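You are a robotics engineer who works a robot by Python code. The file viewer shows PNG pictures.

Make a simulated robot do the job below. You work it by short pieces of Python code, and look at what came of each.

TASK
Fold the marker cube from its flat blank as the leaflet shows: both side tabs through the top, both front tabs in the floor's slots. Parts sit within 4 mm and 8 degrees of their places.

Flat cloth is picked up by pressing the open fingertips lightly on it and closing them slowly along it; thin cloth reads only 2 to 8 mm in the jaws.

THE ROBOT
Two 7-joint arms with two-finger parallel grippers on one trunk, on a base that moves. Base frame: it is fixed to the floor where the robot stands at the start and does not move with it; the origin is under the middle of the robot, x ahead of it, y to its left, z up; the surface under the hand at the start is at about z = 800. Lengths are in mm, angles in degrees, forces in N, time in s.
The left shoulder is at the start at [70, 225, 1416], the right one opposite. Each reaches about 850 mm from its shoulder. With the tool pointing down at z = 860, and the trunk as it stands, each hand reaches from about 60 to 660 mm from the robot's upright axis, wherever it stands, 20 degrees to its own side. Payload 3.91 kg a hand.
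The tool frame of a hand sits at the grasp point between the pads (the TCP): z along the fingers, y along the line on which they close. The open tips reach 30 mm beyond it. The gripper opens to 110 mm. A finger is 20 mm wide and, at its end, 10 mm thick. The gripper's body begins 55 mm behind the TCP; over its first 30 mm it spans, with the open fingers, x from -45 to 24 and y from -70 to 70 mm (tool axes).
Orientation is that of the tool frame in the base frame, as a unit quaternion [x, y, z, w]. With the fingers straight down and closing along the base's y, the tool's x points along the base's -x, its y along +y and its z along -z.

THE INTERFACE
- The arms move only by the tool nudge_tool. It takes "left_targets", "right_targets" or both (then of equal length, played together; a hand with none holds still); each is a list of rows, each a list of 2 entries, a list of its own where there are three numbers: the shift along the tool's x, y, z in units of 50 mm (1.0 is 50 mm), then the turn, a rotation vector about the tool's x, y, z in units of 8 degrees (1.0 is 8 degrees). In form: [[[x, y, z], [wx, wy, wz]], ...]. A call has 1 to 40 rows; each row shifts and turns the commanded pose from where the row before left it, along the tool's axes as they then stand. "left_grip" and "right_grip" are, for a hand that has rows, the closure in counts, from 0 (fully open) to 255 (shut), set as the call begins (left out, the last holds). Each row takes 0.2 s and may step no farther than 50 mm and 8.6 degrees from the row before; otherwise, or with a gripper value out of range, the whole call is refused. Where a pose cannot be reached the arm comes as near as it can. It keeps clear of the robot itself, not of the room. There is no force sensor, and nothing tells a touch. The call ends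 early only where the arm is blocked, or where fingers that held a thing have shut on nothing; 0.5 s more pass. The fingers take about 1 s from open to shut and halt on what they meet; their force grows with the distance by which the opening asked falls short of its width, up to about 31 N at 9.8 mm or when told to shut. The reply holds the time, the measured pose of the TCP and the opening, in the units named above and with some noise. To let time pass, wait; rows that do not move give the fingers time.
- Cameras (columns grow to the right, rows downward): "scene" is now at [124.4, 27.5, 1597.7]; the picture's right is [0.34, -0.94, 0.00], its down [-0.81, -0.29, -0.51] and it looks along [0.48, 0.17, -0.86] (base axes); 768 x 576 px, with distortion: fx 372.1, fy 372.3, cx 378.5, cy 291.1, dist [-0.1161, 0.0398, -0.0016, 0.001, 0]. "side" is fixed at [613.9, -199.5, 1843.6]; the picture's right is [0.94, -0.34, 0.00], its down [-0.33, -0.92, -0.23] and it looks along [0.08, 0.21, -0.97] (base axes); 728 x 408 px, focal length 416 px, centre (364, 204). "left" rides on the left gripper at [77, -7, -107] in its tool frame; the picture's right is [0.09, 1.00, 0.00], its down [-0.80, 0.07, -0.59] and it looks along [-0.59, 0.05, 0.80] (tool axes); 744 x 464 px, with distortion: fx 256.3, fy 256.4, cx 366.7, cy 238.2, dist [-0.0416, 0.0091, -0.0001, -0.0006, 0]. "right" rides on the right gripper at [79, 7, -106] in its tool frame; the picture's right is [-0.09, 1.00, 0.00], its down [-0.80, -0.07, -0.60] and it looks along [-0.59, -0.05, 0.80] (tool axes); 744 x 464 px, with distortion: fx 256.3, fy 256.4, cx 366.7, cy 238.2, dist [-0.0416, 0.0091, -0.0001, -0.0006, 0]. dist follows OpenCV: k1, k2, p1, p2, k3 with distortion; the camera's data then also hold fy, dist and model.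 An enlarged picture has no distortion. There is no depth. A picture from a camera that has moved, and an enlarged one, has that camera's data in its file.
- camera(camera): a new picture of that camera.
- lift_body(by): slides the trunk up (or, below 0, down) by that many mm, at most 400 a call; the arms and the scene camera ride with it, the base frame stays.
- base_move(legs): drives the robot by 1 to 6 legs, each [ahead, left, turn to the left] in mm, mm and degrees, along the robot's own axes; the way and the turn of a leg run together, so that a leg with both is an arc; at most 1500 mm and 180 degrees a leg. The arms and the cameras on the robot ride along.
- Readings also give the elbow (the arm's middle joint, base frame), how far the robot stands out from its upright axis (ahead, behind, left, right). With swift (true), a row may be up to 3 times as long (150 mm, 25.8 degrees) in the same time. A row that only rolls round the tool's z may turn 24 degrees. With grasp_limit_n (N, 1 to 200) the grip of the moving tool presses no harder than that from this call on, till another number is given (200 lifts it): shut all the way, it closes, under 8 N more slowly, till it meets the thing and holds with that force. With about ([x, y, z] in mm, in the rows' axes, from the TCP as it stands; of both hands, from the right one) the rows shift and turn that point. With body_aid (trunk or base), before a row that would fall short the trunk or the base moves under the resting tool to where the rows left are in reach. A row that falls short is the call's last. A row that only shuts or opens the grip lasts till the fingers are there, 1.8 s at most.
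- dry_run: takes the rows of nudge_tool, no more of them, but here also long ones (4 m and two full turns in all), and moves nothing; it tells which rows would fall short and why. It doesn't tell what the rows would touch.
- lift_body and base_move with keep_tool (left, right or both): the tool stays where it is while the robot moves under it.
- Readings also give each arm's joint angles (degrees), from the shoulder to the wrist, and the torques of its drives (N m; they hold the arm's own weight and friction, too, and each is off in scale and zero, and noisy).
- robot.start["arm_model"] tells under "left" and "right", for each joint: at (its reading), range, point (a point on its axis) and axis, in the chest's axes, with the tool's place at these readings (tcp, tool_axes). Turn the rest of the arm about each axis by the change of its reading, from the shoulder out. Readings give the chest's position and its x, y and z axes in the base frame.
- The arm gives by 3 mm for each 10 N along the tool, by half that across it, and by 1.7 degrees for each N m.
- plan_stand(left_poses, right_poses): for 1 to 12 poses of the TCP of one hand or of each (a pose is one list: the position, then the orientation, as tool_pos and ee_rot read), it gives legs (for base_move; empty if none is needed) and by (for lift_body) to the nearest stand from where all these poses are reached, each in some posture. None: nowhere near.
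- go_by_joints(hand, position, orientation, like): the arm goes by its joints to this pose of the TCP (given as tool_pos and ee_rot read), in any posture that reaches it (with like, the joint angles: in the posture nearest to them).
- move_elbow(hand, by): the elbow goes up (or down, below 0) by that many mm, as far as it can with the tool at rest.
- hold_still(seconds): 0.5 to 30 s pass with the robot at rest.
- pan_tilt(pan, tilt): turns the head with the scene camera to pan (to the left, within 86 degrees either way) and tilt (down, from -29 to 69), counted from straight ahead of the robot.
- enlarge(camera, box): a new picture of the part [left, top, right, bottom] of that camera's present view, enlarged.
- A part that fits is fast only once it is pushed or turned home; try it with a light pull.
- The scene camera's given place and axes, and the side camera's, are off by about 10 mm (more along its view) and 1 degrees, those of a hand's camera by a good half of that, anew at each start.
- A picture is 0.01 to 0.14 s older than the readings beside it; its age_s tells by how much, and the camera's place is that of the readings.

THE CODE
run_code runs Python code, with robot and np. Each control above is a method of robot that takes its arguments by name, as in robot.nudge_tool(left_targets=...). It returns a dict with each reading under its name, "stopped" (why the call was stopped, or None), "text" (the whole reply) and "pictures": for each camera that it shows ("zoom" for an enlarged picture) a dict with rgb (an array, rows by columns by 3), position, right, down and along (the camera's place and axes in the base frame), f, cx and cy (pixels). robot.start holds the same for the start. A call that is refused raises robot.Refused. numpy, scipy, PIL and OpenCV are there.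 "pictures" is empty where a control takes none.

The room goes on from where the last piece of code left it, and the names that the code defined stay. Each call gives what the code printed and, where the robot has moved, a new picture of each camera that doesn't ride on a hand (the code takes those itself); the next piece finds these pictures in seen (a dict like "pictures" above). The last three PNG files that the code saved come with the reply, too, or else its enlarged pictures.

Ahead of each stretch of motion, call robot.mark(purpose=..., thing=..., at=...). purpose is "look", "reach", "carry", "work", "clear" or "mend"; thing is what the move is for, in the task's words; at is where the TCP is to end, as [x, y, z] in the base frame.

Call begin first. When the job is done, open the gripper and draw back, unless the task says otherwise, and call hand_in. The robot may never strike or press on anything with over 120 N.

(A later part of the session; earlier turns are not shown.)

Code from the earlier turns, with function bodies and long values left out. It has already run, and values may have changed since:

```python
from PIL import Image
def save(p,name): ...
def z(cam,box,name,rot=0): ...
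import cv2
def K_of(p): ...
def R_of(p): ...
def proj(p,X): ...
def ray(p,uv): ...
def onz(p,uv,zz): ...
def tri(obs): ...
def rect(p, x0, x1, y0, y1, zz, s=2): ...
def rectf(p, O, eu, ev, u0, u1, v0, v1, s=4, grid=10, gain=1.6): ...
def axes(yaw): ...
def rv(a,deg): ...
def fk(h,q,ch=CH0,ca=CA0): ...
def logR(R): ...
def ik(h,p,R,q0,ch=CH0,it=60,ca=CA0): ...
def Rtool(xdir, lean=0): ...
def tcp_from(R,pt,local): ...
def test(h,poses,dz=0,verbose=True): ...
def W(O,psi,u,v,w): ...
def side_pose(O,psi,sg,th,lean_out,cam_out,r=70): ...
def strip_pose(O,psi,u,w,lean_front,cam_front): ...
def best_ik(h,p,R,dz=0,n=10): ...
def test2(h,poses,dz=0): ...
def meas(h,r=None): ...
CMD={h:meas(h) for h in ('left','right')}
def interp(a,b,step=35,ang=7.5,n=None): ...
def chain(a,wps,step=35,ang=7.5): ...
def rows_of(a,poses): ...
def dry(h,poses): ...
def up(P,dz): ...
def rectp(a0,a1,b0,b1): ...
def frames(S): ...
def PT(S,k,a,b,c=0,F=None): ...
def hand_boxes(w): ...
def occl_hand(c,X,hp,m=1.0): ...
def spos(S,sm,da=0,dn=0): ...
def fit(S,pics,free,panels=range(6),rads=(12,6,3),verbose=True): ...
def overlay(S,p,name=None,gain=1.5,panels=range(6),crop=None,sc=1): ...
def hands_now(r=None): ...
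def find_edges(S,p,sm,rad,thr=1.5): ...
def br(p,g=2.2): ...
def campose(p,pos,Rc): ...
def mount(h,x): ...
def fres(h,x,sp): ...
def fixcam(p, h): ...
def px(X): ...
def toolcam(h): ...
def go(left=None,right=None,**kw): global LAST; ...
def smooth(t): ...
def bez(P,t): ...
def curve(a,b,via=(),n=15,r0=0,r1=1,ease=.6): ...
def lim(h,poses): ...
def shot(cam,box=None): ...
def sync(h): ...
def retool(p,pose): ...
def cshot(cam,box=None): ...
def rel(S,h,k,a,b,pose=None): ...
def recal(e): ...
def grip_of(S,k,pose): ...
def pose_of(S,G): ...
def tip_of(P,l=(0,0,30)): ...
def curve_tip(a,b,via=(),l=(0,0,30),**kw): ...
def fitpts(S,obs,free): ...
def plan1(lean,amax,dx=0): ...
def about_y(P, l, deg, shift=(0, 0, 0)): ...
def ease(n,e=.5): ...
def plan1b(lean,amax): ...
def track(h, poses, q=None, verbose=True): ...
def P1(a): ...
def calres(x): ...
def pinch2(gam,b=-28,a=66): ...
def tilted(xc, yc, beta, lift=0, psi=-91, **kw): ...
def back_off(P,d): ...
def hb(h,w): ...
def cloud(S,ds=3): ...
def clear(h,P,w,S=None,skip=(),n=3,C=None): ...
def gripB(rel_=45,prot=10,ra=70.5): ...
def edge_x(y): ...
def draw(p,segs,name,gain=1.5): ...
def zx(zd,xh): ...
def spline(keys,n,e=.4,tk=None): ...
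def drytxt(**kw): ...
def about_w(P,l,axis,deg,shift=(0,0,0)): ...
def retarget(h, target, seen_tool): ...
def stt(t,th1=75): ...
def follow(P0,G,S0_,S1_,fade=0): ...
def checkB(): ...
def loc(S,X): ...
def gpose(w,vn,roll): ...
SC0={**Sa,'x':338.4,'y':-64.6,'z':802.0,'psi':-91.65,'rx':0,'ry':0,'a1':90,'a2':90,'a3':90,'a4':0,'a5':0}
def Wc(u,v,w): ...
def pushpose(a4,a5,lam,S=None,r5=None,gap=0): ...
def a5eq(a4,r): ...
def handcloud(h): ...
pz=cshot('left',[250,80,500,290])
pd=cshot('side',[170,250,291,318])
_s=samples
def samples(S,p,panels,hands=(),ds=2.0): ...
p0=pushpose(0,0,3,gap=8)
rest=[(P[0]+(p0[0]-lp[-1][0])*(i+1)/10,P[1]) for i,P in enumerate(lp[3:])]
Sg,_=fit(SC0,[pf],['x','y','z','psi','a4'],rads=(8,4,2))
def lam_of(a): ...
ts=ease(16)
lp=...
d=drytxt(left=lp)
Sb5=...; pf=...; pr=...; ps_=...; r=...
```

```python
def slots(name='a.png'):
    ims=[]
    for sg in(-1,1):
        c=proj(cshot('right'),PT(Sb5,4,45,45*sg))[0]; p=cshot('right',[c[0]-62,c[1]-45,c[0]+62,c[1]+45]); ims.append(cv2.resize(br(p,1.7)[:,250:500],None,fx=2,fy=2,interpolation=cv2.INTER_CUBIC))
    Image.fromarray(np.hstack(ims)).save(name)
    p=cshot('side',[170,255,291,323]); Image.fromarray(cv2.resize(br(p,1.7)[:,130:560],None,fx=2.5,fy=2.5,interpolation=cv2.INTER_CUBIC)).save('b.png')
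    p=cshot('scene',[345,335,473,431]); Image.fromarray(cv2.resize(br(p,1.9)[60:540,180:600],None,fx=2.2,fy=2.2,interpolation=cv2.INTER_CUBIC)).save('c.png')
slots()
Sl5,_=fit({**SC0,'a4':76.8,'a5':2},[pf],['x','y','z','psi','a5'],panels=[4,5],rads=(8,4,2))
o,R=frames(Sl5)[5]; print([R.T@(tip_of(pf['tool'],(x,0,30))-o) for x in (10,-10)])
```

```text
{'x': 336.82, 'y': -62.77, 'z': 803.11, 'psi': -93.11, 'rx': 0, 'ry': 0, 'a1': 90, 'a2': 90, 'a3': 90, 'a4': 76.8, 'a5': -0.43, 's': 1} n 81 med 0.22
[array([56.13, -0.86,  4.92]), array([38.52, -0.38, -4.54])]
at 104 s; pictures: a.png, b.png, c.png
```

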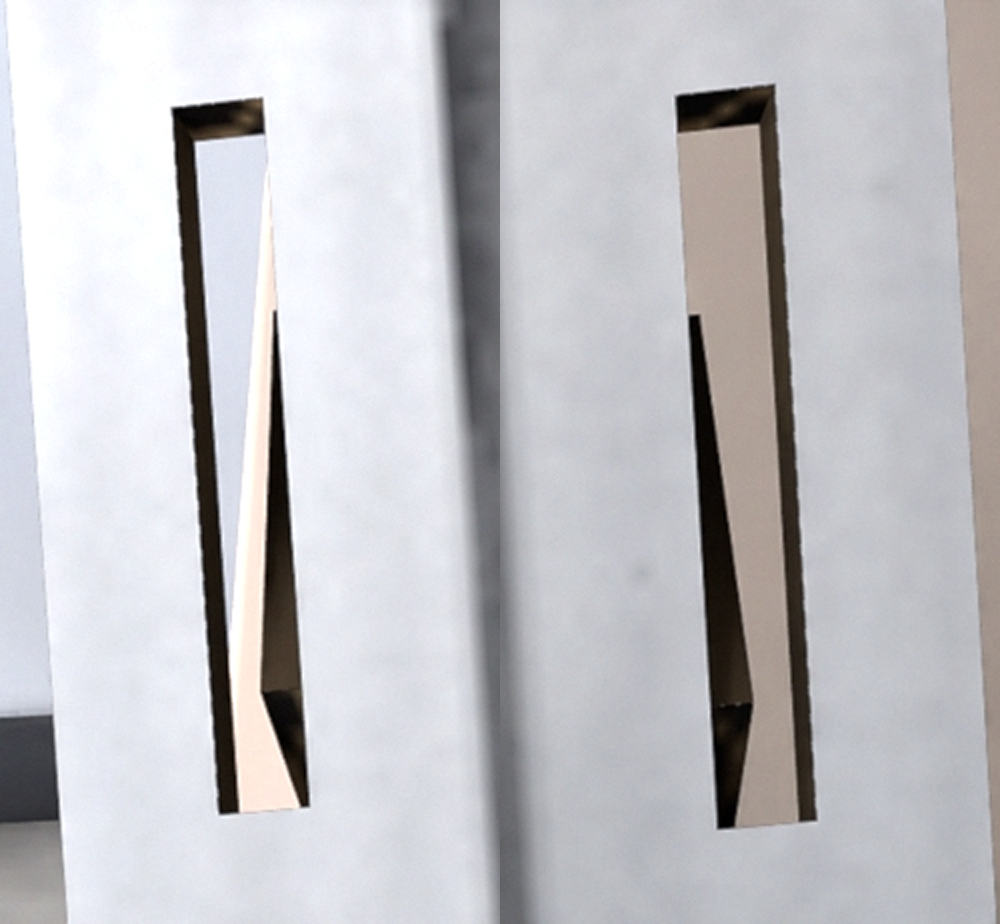

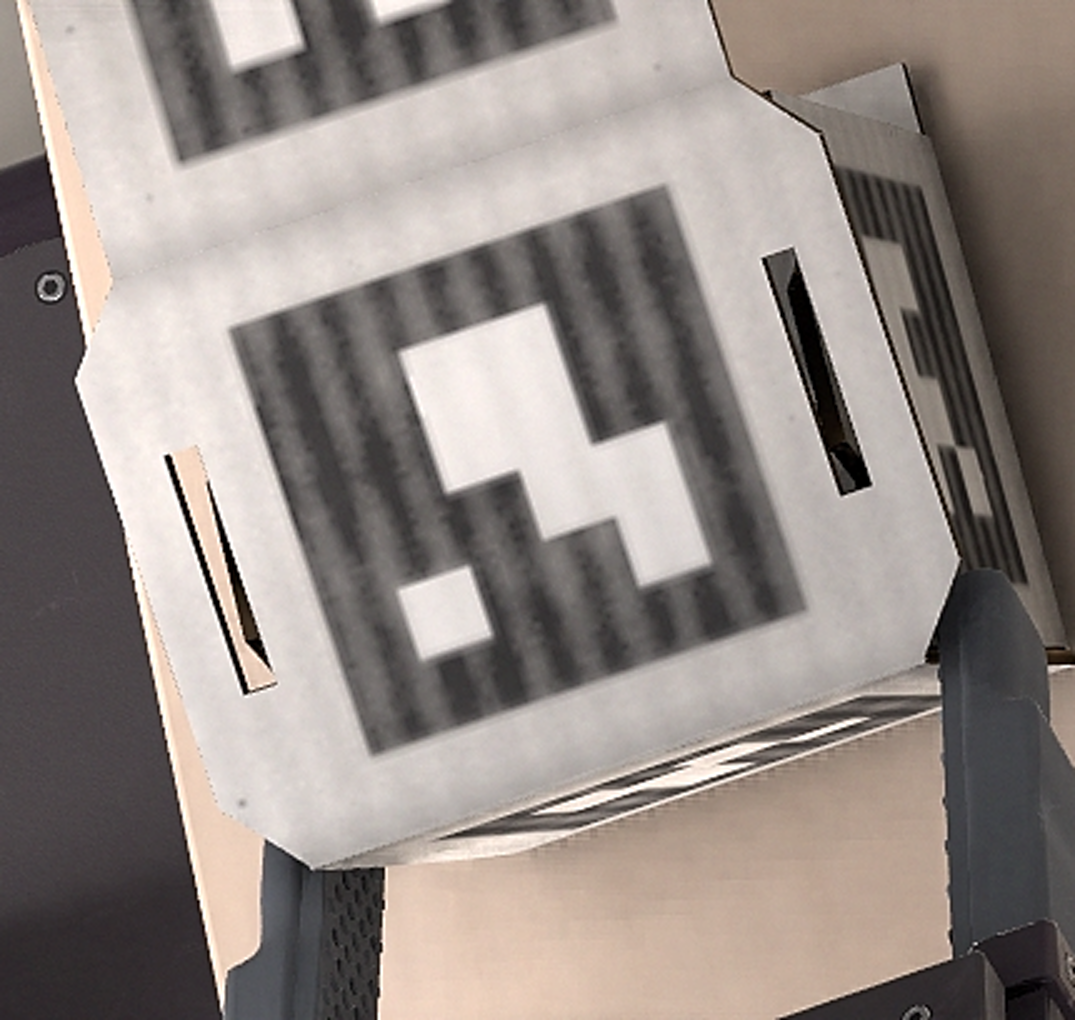

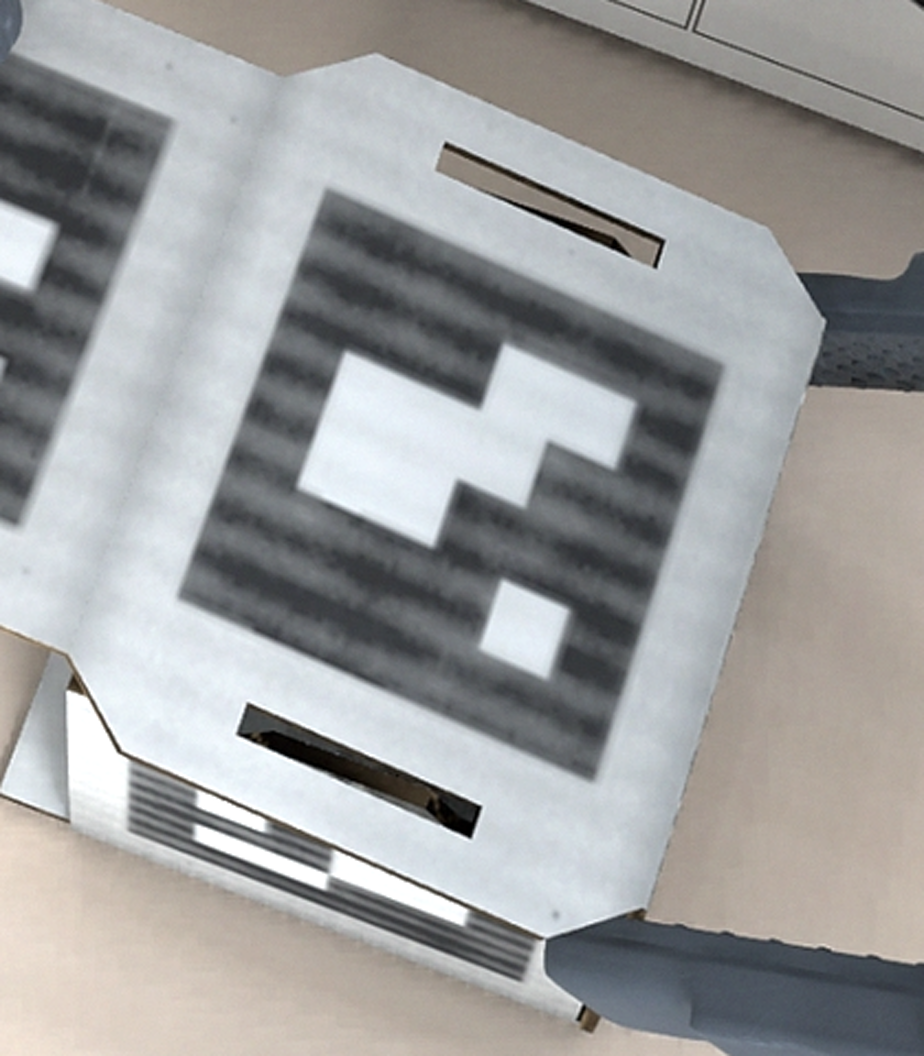

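```python
SC0={**SC0,'x':339.0,'y':-64.6,'z':802.3,'psi':-91.8}; eu,ev,ew=axes(SC0['psi'])
o,R=frames({**SC0,'a4':76.8,'a5':2.1})[5]; print([R.T@(tip_of(CMD['left'],(x,0,30))-o) for x in (10,-10)])
CN=np.array([-10,0,30.])
def arcpush(c,deg,dlam,n,shift=(0,0,0)):
    P0=CMD['left']; q=tip_of(P0,CN); out=[]
    for t in ease(n):
        R=rv(ev,-dlam*t)@P0[1]; out.append((c+rv(ev,-deg*t)@(q-c)+np.array(shift)*t-R@CN,R))
    return out
lp=arcpush(Wc(45,0,90),13.2,6,7); print(lp[-1][0],lp[-1][1][:,2])
r=go(left=lp)
def fitB(S,free=('x','y','z','psi','rx','a3','a4','a5'),name='d.png'):
    pr=cshot('right',[210,0,560,250]); S2,_=fit(S,[pr],list(free),panels=[3,4,5],rads=(15,8,4,2)); overlay(S2,pr,name,gain=1.2); return S2
Sb5=fitB({**Sb5,'a4':89}); slots()
```

```text
[array([58.42, -0.86,  2.02]), array([40.34, -0.81, -6.52])]
[341.45  40.65 922.05] [-0.01 -0.34 -0.94]
t 105.4 stopped None
left cmd [341.45  40.65 922.05] read-cmd [ 0.95 -1.05  0.85] cam-cmd [ 1.72 -0.74  1.26] rot [-0.27  0.18 -0.33] w 51.0
   q [74.9, 51.3, -123.6, 108.7, -32.8, -8.6, 45.5] tq [10.26, 0.97, 4.3, 2.73, 0.37, 0.21, -0.11] elbow [262.0, 338.0, 1352.4] chest [3.5, -111.0, 1413.8]
{'x': 339.4, 'y': -64.71, 'z': 802.6, 'psi': -91.89, 'rx': 0.16, 'ry': 0, 'a1': 90, 'a2': 90, 'a3': 90.07, 'a4': 88.6, 'a5': 5.79, 's': 1} n 216 med 0.12
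at 105 s; pictures: scene, side, a.png, b.png, c.png
```

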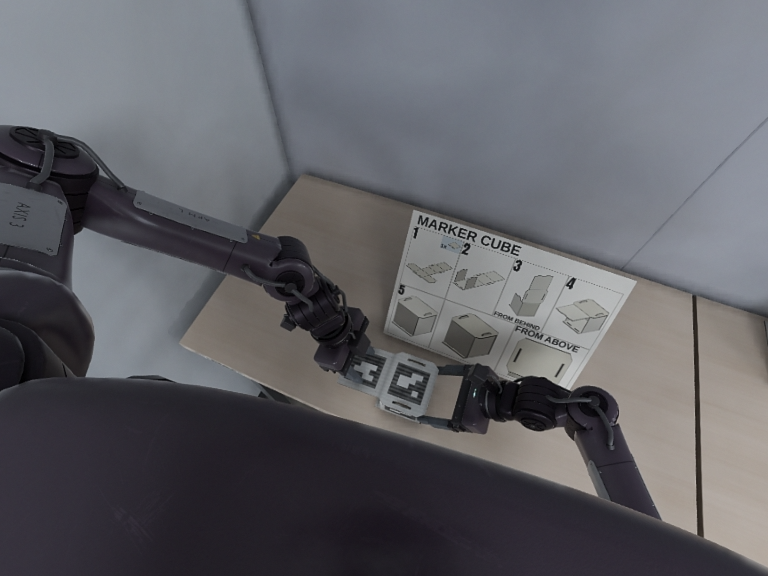

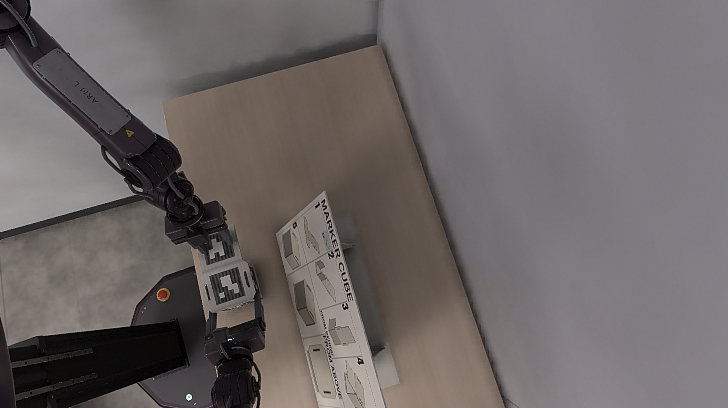

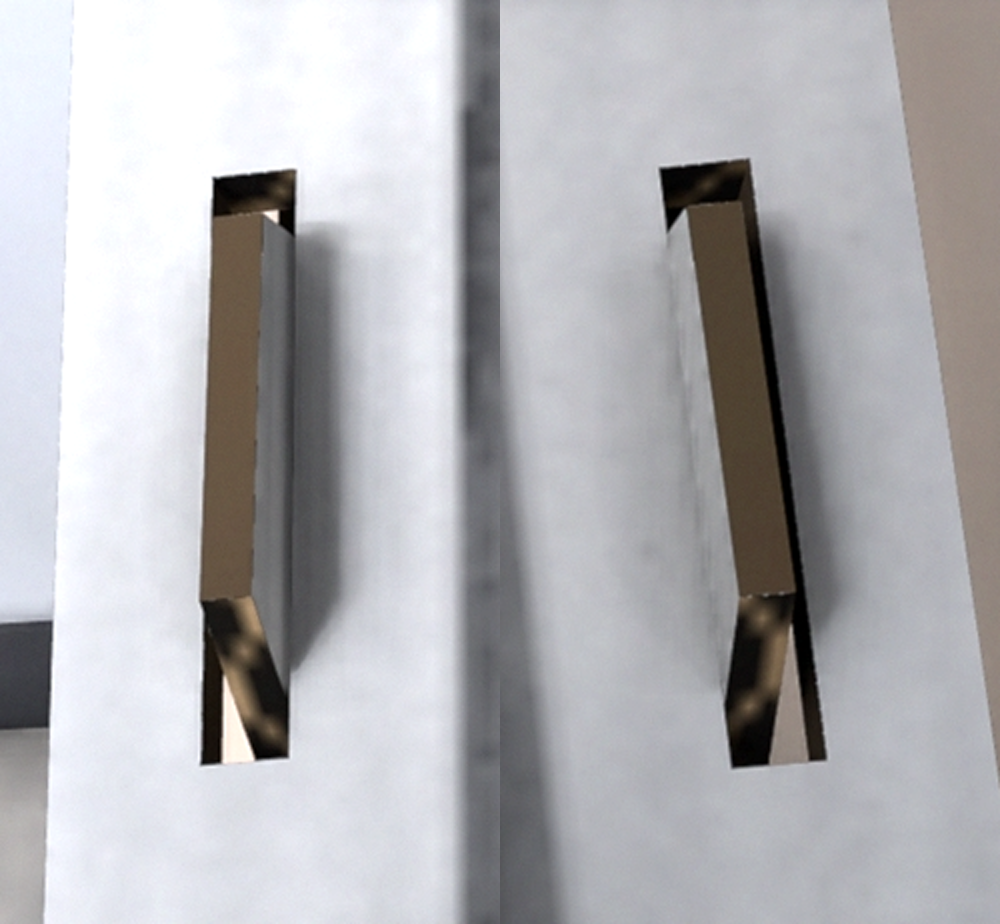

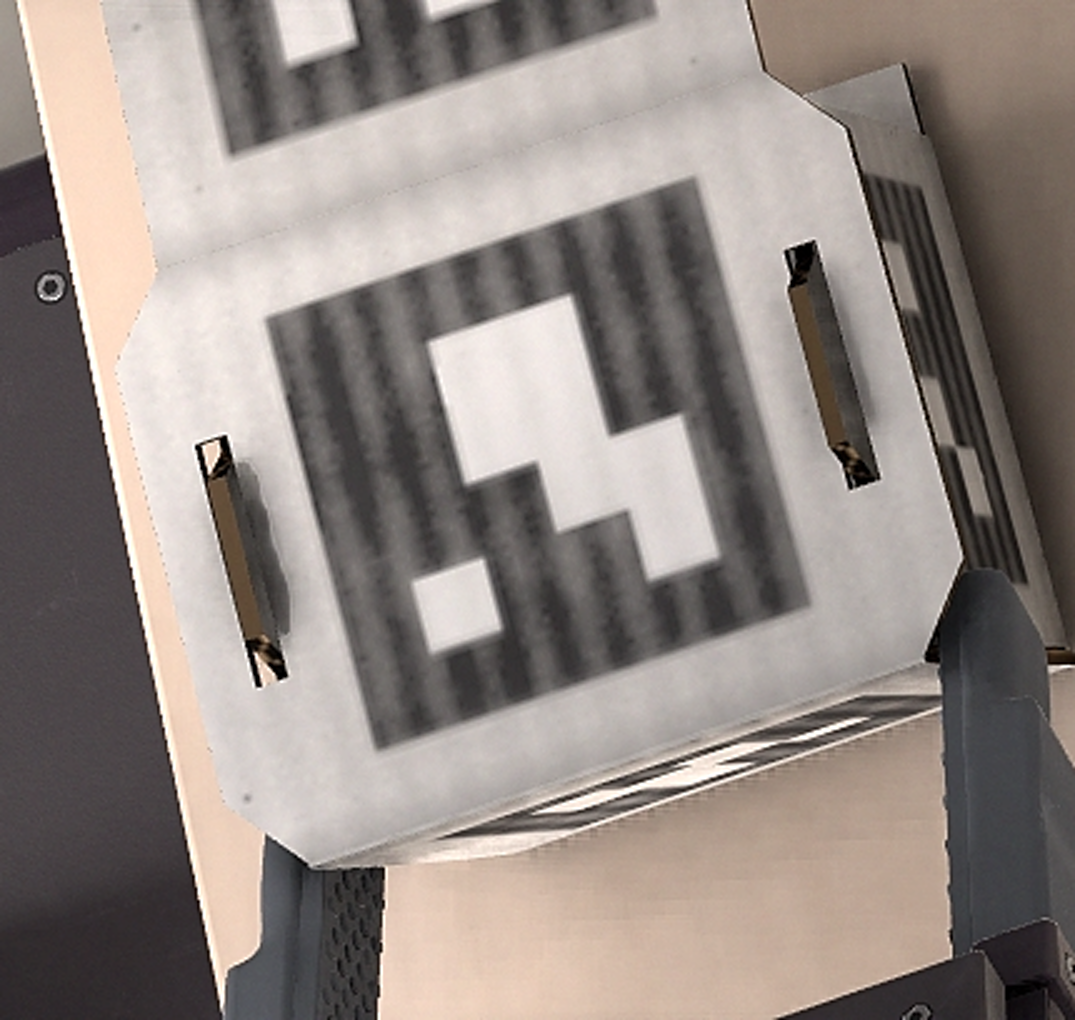

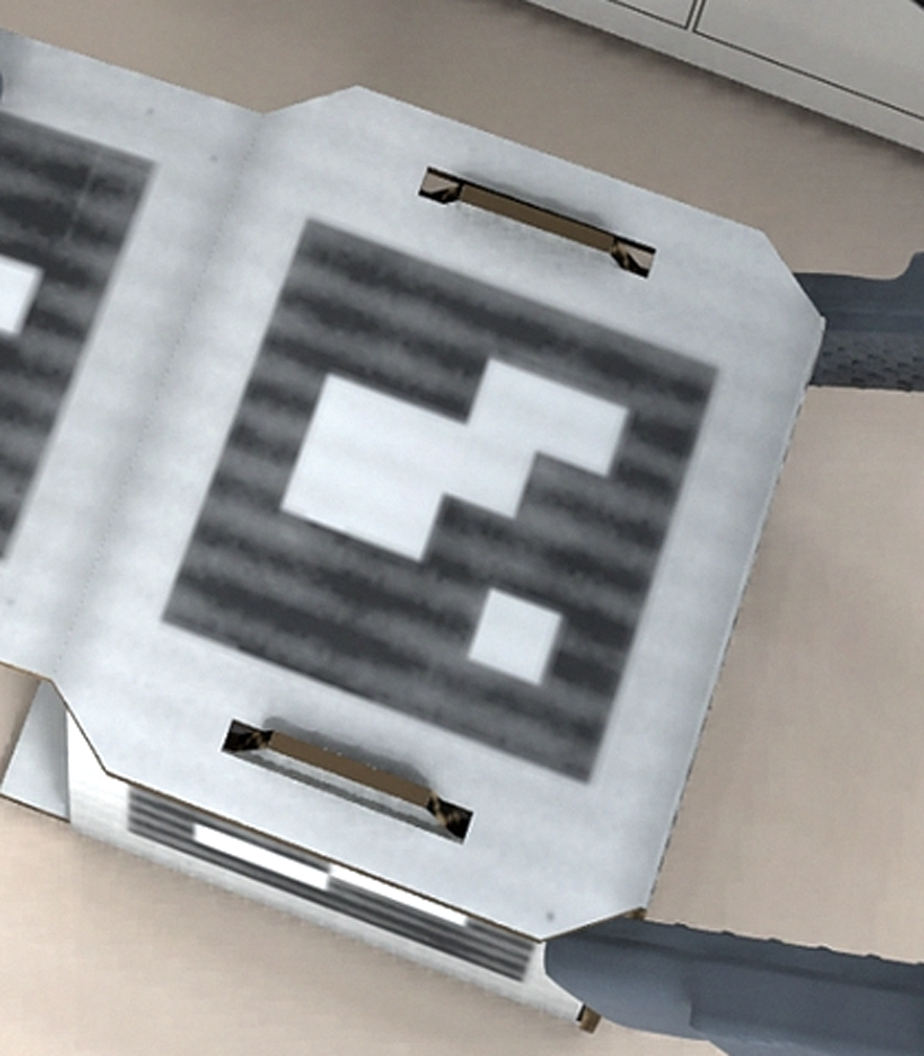

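```python
lp=arcpush(Wc(-45,0,90),70,28,12); lim('left',lp)
print(loc(SC0,tip_of(CMD['left'],CN)),loc(SC0,tip_of(lp[-1],CN)),clear('left',lp[-1],51,{**SC0,'a4':90,'a5':73},skip=[('tip','p5')]))
d=drytxt(left=lp); print(d)
if 'every' in d:
    robot.mark(purpose='work',thing="the front (5), folded down into the floor's slots",at=pushpose(90,90,50)[0].tolist())
    r=go(left=lp)
    Sb5=fitB({**Sb5,'a4':90,'a5':73},free=('x','y','z','psi','rx','a3','a4'))
    pz=cshot('left',[220,80,520,290]); save(pz,'a.png')
    ps_=cshot('scene',[335,335,463,431]); Image.fromarray(br(ps_,1.7)).save('b.png')
    pd=cshot('side',[170,245,291,313]); Image.fromarray(br(pd,1.7)).save('c.png')
```

```text
rows 12 max step 6.06149059940794 max turn 2.900462962962964
[-85.55  -0.81  95.04] [-63.6   -0.81  53.62] [(21.7, 'tip-1', 'p2'), (22.5, 'tip+1', 'p1'), (26.3, 'fin-1', 'p5')]
every row is in reach
t 108.3 stopped None
left cmd [341.05  28.01 868.48] read-cmd [ 0.85 -0.21  0.72] cam-cmd [ 1.45 -0.57  1.69] rot [-0.21 -0.05  0.15] w 51.1
   q [57.5, 50.9, -121.8, 88.5, -6.1, 22.8, 32.9] tq [9.15, 1.11, 2.83, 3.63, 0.45, 0.62, -0.05] elbow [235.1, 335.5, 1298.0] chest [4.1, -111.3, 1415.5]
{'x': 339.44, 'y': -64.64, 'z': 802.58, 'psi': -91.88, 'rx': 0.16, 'ry': 0, 'a1': 90, 'a2': 90, 'a3': 90.04, 'a4': 90.65, 'a5': 73, 's': 1} n 171 med 0.1
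at 108 s; pictures: scene, side, a.png, b.png, c.png
```

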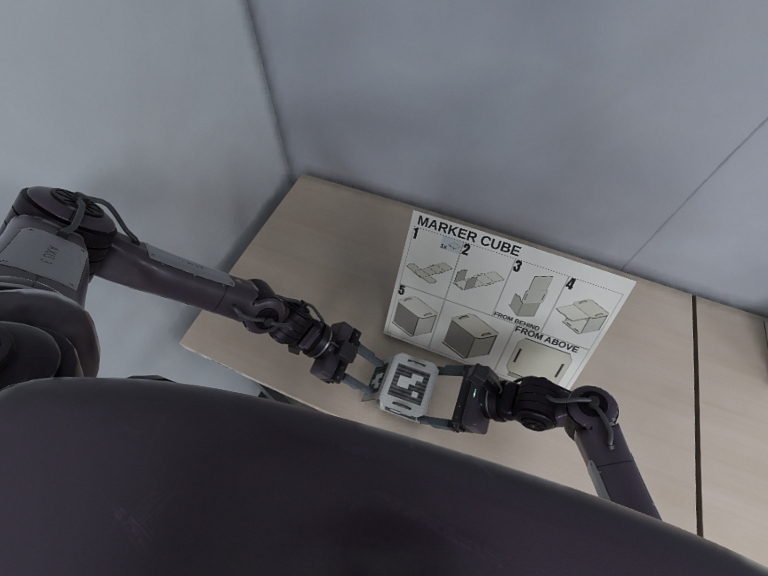

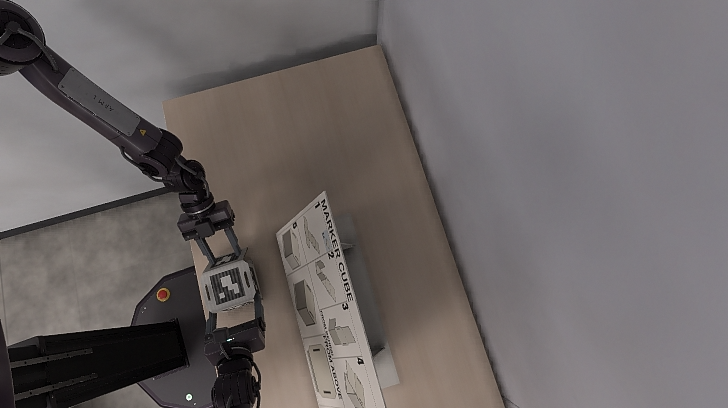

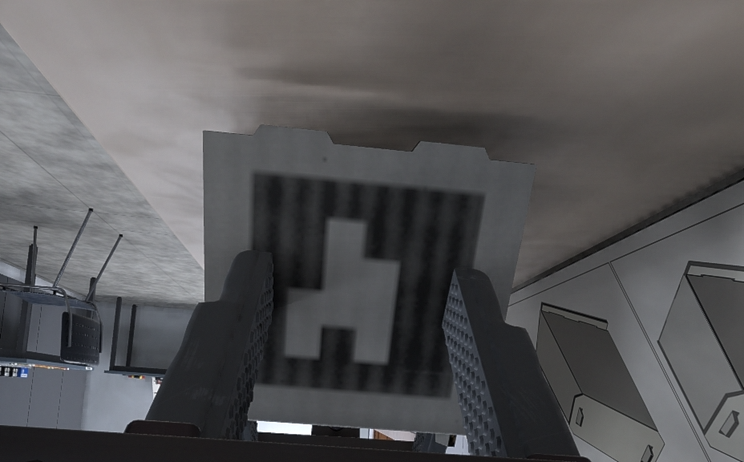

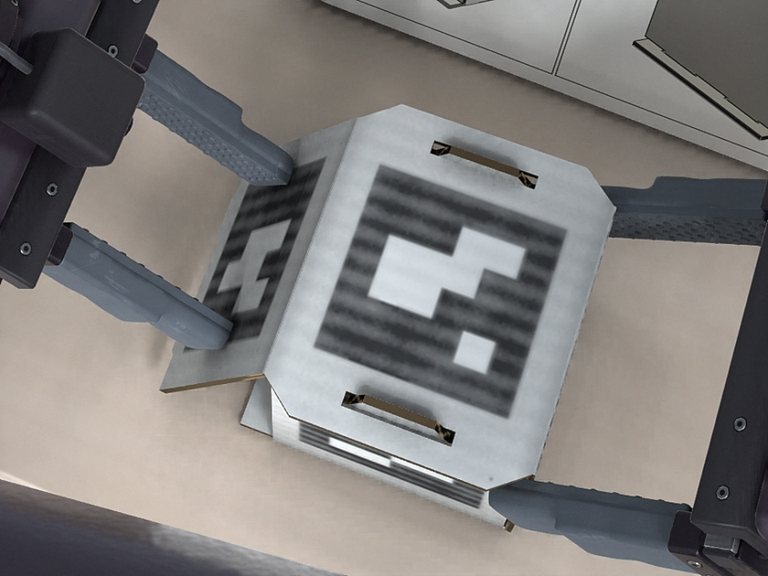

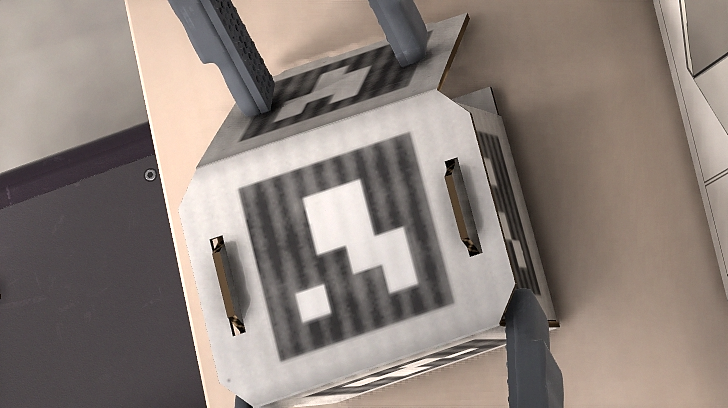

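```python
Ssc,_=fit({**SC0,'x':341.5,'y':-69,'psi':-91,'z':803,'a4':90.5,'a5':66},[ps_],['x','y','z','psi','a5'],rads=(20,10,5))
Ssc,_=fit(Ssc,[ps_],['x','y','z','psi','rx','ry','a5'],rads=(4,2)); overlay(Ssc,ps_,'b.png')
def tabpos(S): return loc(S,PT(S,5,91.2,0))[[0,2]]
print(tabpos(Ssc))
S_now={**SC0,'a4':90.5,'a5':Ssc['a5']}
o,R=frames(S_now)[5]; cq=R.T@(tip_of(CMD['left'],CN)-o); print('contact',cq)
def stick(S,cq,keys,dl=0):
    P0=CMD['left']; out=[]
    for i,(a4,a5) in enumerate(keys):
        R=rv(ev,-dl*(i+1)/len(keys))@P0[1]; out.append((PT({**S,'a4':a4,'a5':a5},5,*cq)-R@CN,R))
    return out
w0=90.5+Ssc['a5']; keys=[(90.5-3.3*t,w0+(170-w0)*t-(90.5-3.3*t)) for t in ease(5)]
lp=stick(S_now,cq,keys,3); print(lp[-1][0]-CMD['left'][0])
r=go(left=lp)
def lookfront(a4,a5):
    global Sb5,Ssc
    Sb5=fitB({**Sb5,'a4':a4,'a5':a5},free=('a3','a4'))
    ps_=cshot('scene',[335,335,463,431]); Ssc,_=fit({**Ssc,'a4':Sb5['a4']-.1,'a5':a5},[ps_],['x','y','a5'],rads=(12,5,2)); print('tab',tabpos(Ssc))
    Image.fromarray(cv2.resize(br(ps_,1.9)[90:470,130:430],None,fx=2.5,fy=2.5,interpolation=cv2.INTER_CUBIC)).save('b.png')
    pz=cshot('left',[285,110,465,222]); Image.fromarray(cv2.resize(br(pz,2.3)[::-1,::-1],None,fx=1.7,fy=1.7,interpolation=cv2.INTER_CUBIC)).save('a.png')
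    pd=cshot('side',[170,245,291,313]); Image.fromarray(br(pd,1.7)).save('c.png')
lookfront(*keys[-1])
```

```text
{'x': 341.45, 'y': -70.26, 'z': 805.53, 'psi': -90.79, 'rx': 0, 'ry': 0, 'a1': 90, 'a2': 90, 'a3': 90, 'a4': 90.5, 'a5': 62.72, 's': 1} n 320 med 0.48
{'x': 342.22, 'y': -70.64, 'z': 804.87, 'psi': -90.74, 'rx': 0.42, 'ry': -0.56, 'a1': 90, 'a2': 90, 'a3': 90, 'a4': 90.5, 'a5': 62.45, 's': 1} n 277 med 0.11
[-86.47   7.99]
contact [40.16 -0.81 -0.38]
[ -0.34 -10.73  -0.24]
t 109.8 stopped None
left cmd [340.72  17.27 868.23] read-cmd [-0.22 -0.17  0.17] cam-cmd [ 0.01 -0.87  1.31] rot [-0.12  0.03  0.05] w 51.1
   q [55.5, 49.8, -120.6, 86.7, -4.4, 25.3, 33.1] tq [10.07, 1.33, 4.29, 4.58, 1.2, 1.31, -0.15] elbow [237.6, 330.8, 1289.8] chest [4.2, -111.4, 1415.5]
{'x': 339.44, 'y': -64.64, 'z': 802.58, 'psi': -91.88, 'rx': 0.16, 'ry': 0, 'a1': 90, 'a2': 90, 'a3': 90.07, 'a4': 90.42, 'a5': np.float64(82.8), 's': 1} n 171 med 0.34
{'x': 343.14, 'y': -70.74, 'z': 804.87, 'psi': -90.74, 'rx': 0.42, 'ry': -0.56, 'a1': 90, 'a2': 90, 'a3': 90, 'a4': 90.32, 'a5': 82.88, 's': 1} n 254 med 0.35
tab [-55.8   -1.05]
at 110 s; pictures: scene, side, b.png, a.png, c.png
```

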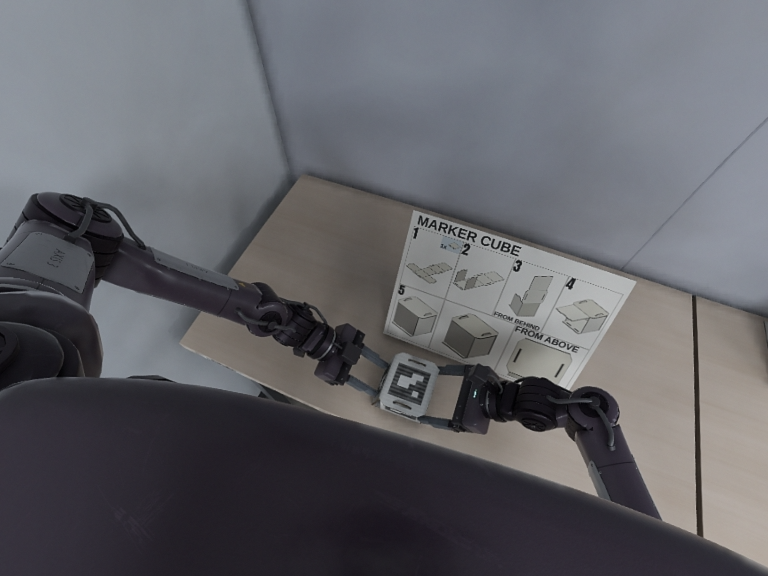

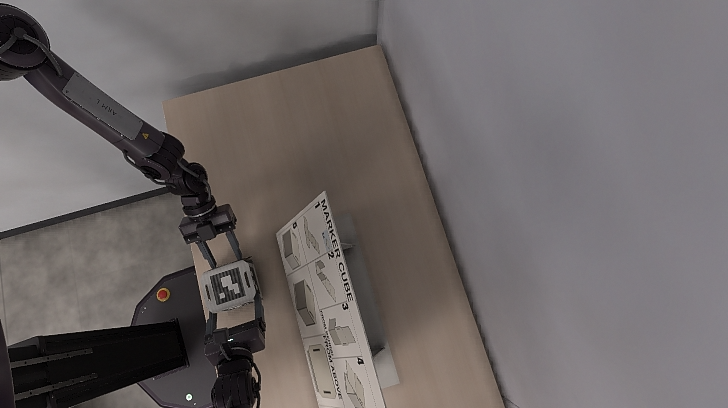

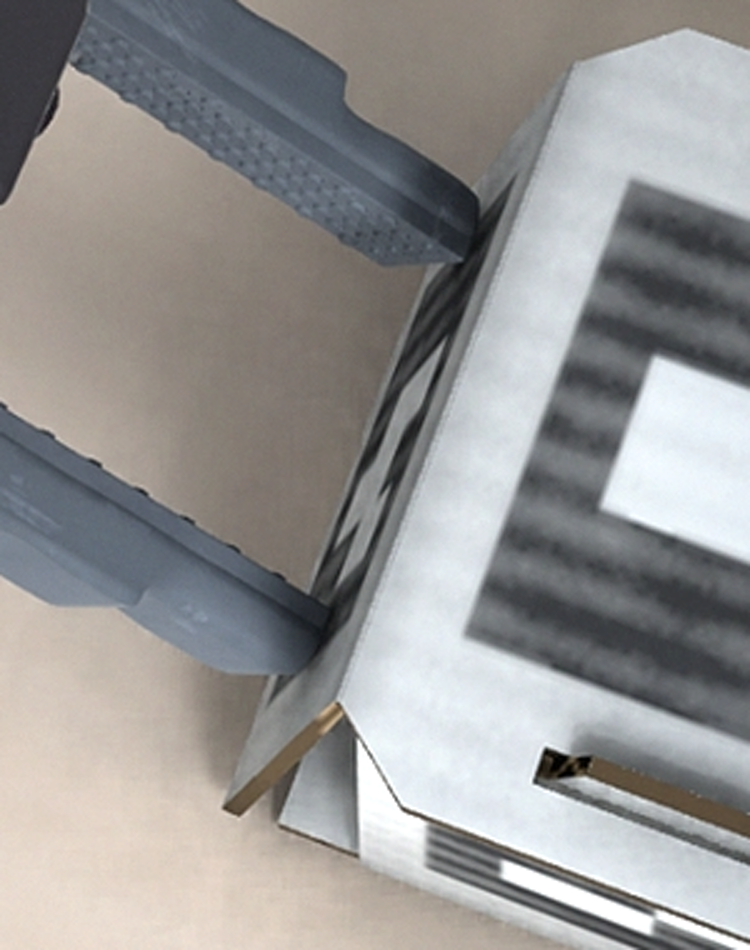

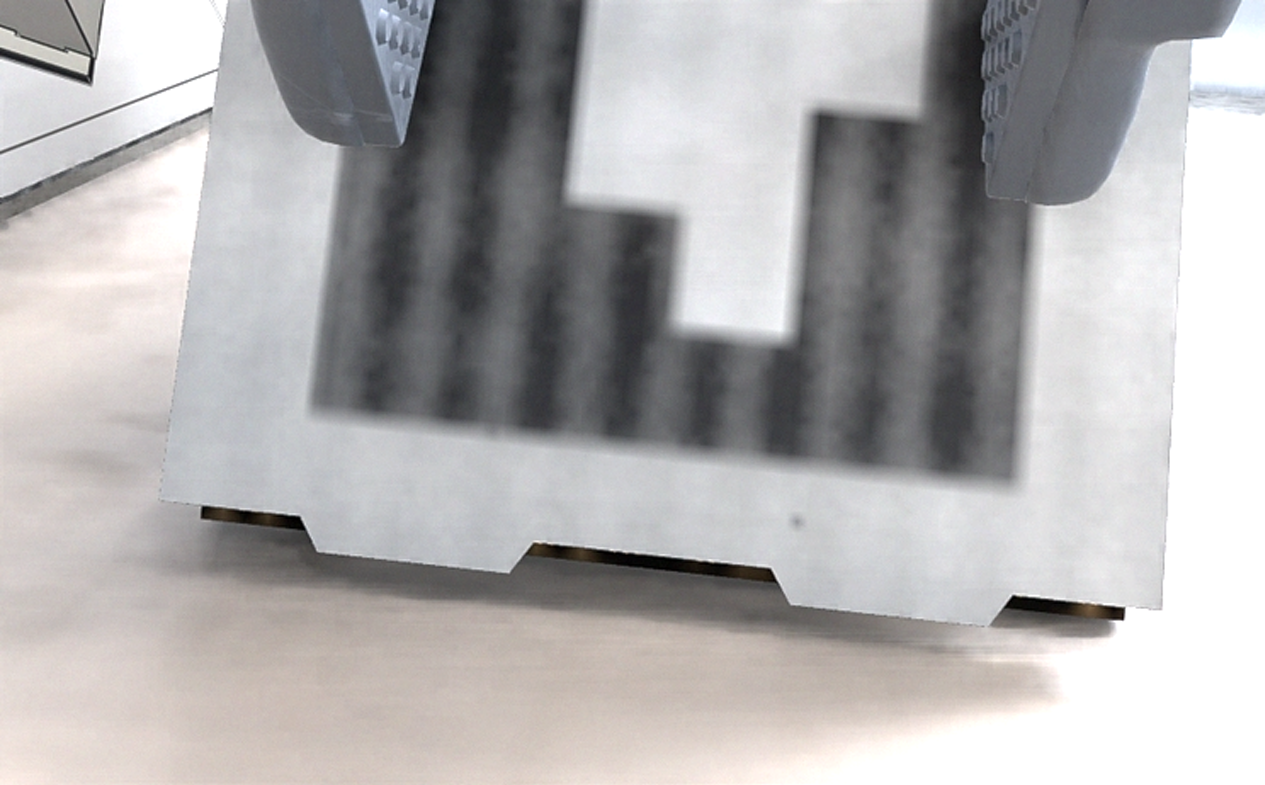

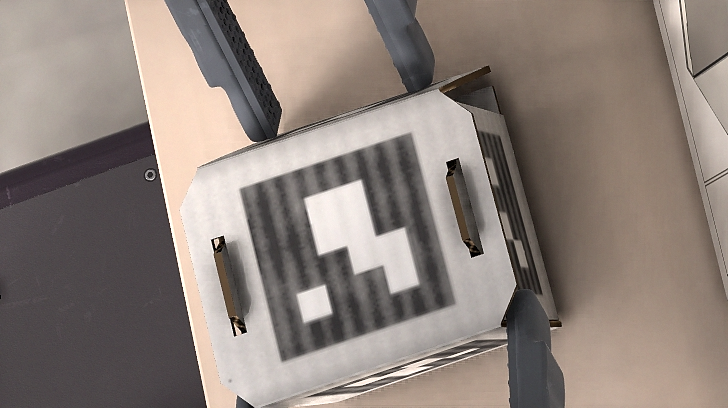

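```python
def lookfront(a4,a5):
    global Sb5,Ssc
    Sb5=fitB({**Sb5,'a4':a4,'a5':a5},free=('x','y','z','psi','rx','a3','a4'))
    ps_=cshot('scene',[335,335,463,431]); best=None
    for d in(-6,-3,0,3,6):
        S2,ob=fit({**Ssc0,'a4':Sb5['a4']-.15,'a5':a5+d},[ps_],['a5'],panels=[5],rads=(6,3,2),verbose=False)
        p,sm,uv,n=ob[0]; e=np.abs(((proj(p,spos(S2,sm))-uv)*n).sum(1)); sc=(e<.5).sum()
        if best is None or sc>best[0]: best=(sc,S2)
    Ssc=best[1]; print('a5',Ssc['a5'],'score',best[0],'tab',tabpos(Ssc))
    Image.fromarray(cv2.resize(br(ps_,1.9)[90:470,130:430],None,fx=2.5,fy=2.5,interpolation=cv2.INTER_CUBIC)).save('b.png')
    pz=cshot('left',[270,100,480,231]); Image.fromarray(cv2.resize(br(pz,2.0)[::-1,::-1],None,fx=1.7,fy=1.7,interpolation=cv2.INTER_CUBIC)).save('a.png')
    pd=cshot('side',[170,245,291,313]); Image.fromarray(br(pd,1.7)).save('c.png')
Ssc0={**Ssc,'x':342.22,'y':-70.64}
lookfront(90.4,76)
r=go(right=[CMD['right']]*2,grasp_limit_n=8)
S_now={**SC0,'a4':90.4,'a5':Ssc['a5']}
o,R=frames(S_now)[5]; cq=R.T@(tip_of(CMD['left'],CN)-o); print('contact',cq)
w0=90.4+Ssc['a5']; keys=[(90.4-3.3*t,w0+(169-w0)*t-(90.4-3.3*t)) for t in ease(4)]
lp=stick(S_now,cq,keys,0); print(lp[-1][0]-CMD['left'][0])
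r=go(left=lp); lookfront(88.5,79)
```

```text
{'x': 339.79, 'y': -64.38, 'z': 802.64, 'psi': -91.9, 'rx': 0.38, 'ry': 0, 'a1': 90, 'a2': 90, 'a3': 89.86, 'a4': 90.64, 'a5': 76, 's': 1} n 172 med 0.11
a5 77.73356943092602 score 41 tab [-63.62  -0.04]
t 110.4 stopped None
right cmd [ 337.2  -127.22  888.49] read-cmd [-0.8  -1.28 -0.09] cam-cmd [-0.05  1.36  0.89] rot [ 0.13 -0.15 -0.04] w 92.0
   q [-4.3, 19.1, -21.5, 86.5, -62.9, -19.8, 172.5] tq [8.3, -1.54, 2.65, 6.15, -0.06, 0.66, 0.0] elbow [66.8, -429.2, 1128.3] chest [4.1, -111.3, 1415.5]
contact [35.22 -0.81 -0.01]
[-0.02 -0.63  5.08]
t 111.6 stopped None
left cmd [340.7   16.64 873.31] read-cmd [-0.1   0.46 -0.41] cam-cmd [ 0.92  0.78 -0.2 ] rot [-0.02  0.2   0.05] w 51.1
   q [56.0, 50.2, -120.6, 87.6, -4.8, 25.0, 33.1] tq [10.94, 1.4, 4.52, 4.48, 1.13, 1.1, -0.12] elbow [233.6, 333.5, 1292.7] chest [4.2, -111.3, 1415.5]
{'x': 340.15, 'y': -63.96, 'z': 802.66, 'psi': -92.16, 'rx': 0.41, 'ry': 0, 'a1': 90, 'a2': 90, 'a3': 89.51, 'a4': 90.59, 'a5': 79, 's': 1} n 172 med 0.11
a5 82.68276356869366 score 53 tab [-55.92  -1.23]
at 112 s; pictures: scene, side, b.png, a.png, c.png
```

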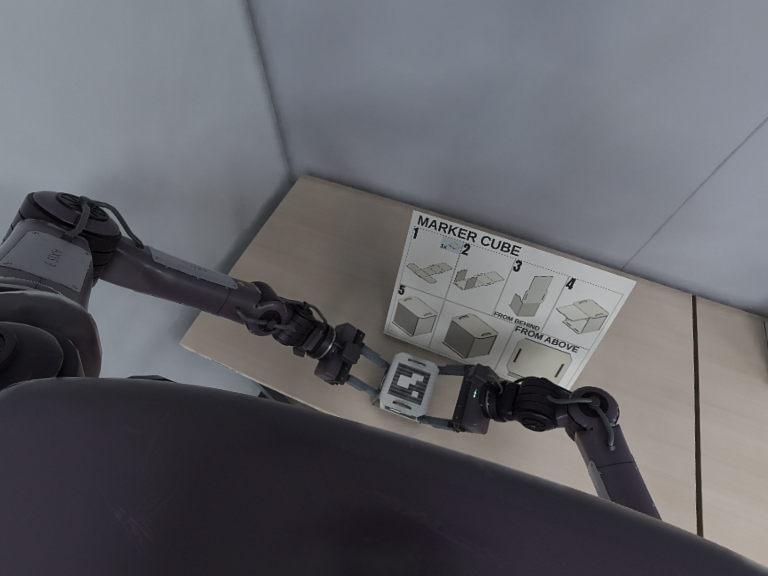

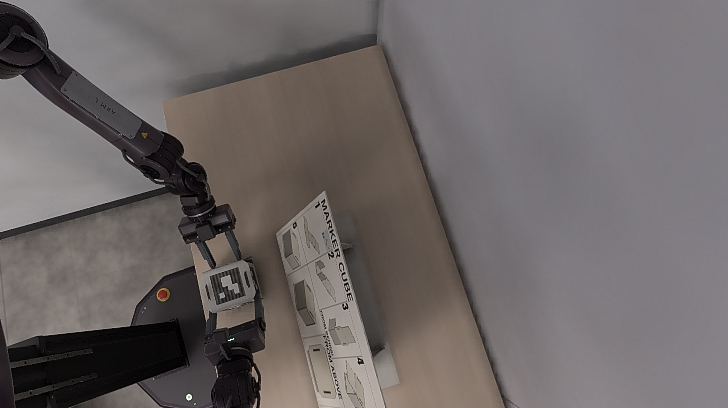

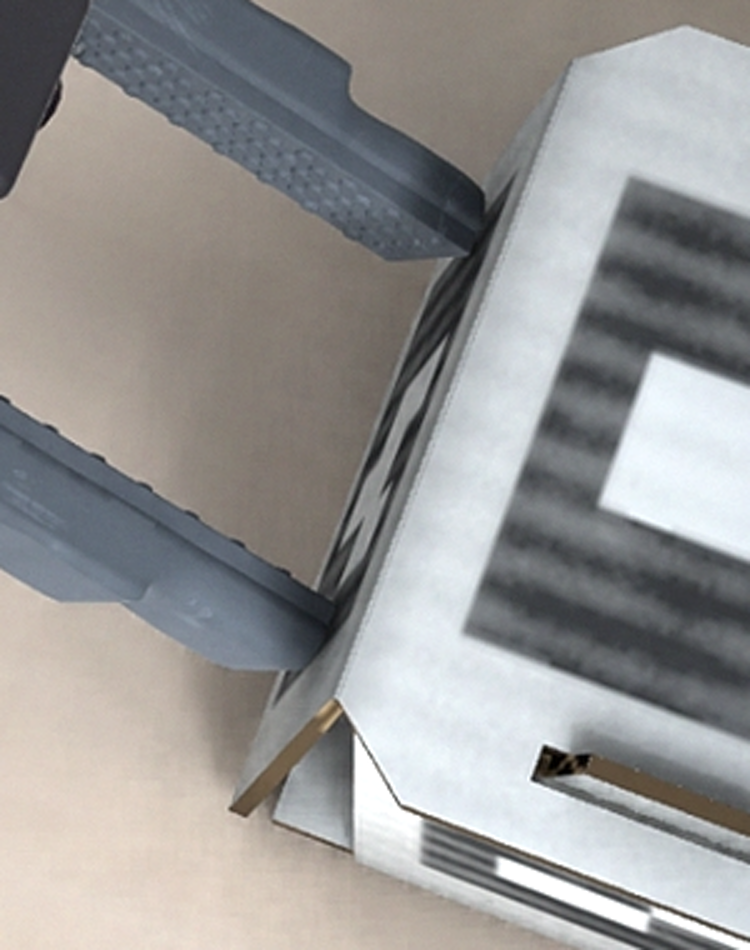

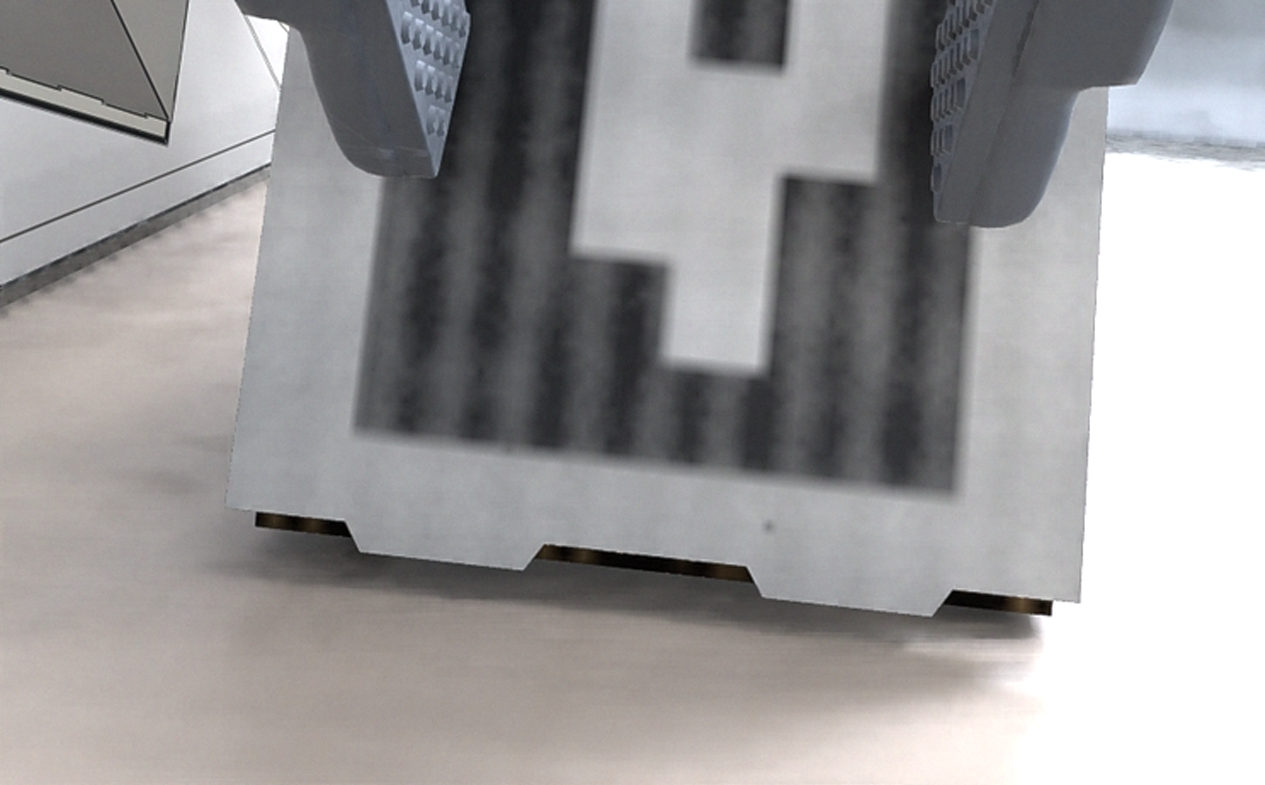

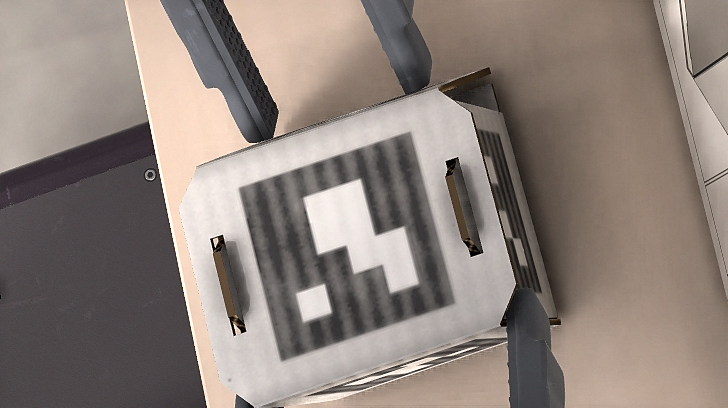

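```python
slots()
ps_=cshot('scene',[335,335,463,431]); pd=cshot('side',[170,245,291,313])
Sq=fitpts({**Ssc0,'a4':90.5,'a5':79},[(ps_,(130+231/2.5,90+808/2.5),(5,88.2,-46.5,-1.5)),(ps_,(130+246/2.5,90+817/2.5),(5,88.2,-46.5,1.5)),(ps_,(130+273/2.5,90+820/2.5),(0,-56,-45,1.5)),(ps_,(130+400/2.5,90+805/2.5),(4,78,-56,-1.5)),(ps_,(130+684/2.5,90+26/2.5),(4,78,56,-1.5)),(ps_,(130+571/2.5,90+59/2.5),(4,90,46.5,-1.5))],['x','y','psi','a5']); print(tabpos(Sq))
pz=cshot('left',[230,80,520,290]); Sq2,_=fit({**SC0,'a4':90.3,'a5':79},[pz],['x','y','z','psi','a5'],panels=[5],rads=(20,8,4,2)); overlay(Sq2,pz,'c.png')
o,R=frames(Sq2)[5]; print('contact',R.T@(tip_of(pz['tool'],CN)-o))
```

```text
{'x': 343.7, 'y': -69.98, 'psi': -90.88, 'a5': 78.83} [-1.4  1.4  0.3  1.1  1.1  0.2 -0.8 -1.7 -1.1 -0.3  2.  -0.4]
[-61.89  -0.41]
{'x': 338.48, 'y': -65.03, 'z': 804.57, 'psi': -92.41, 'rx': 0, 'ry': 0, 'a1': 90, 'a2': 90, 'a3': 90, 'a4': 90.3, 'a5': 79.31, 's': 1} n 89 med 0.13
contact [32.55 -0.87 -1.2 ]
at 112 s; pictures: a.png, b.png, c.png
```

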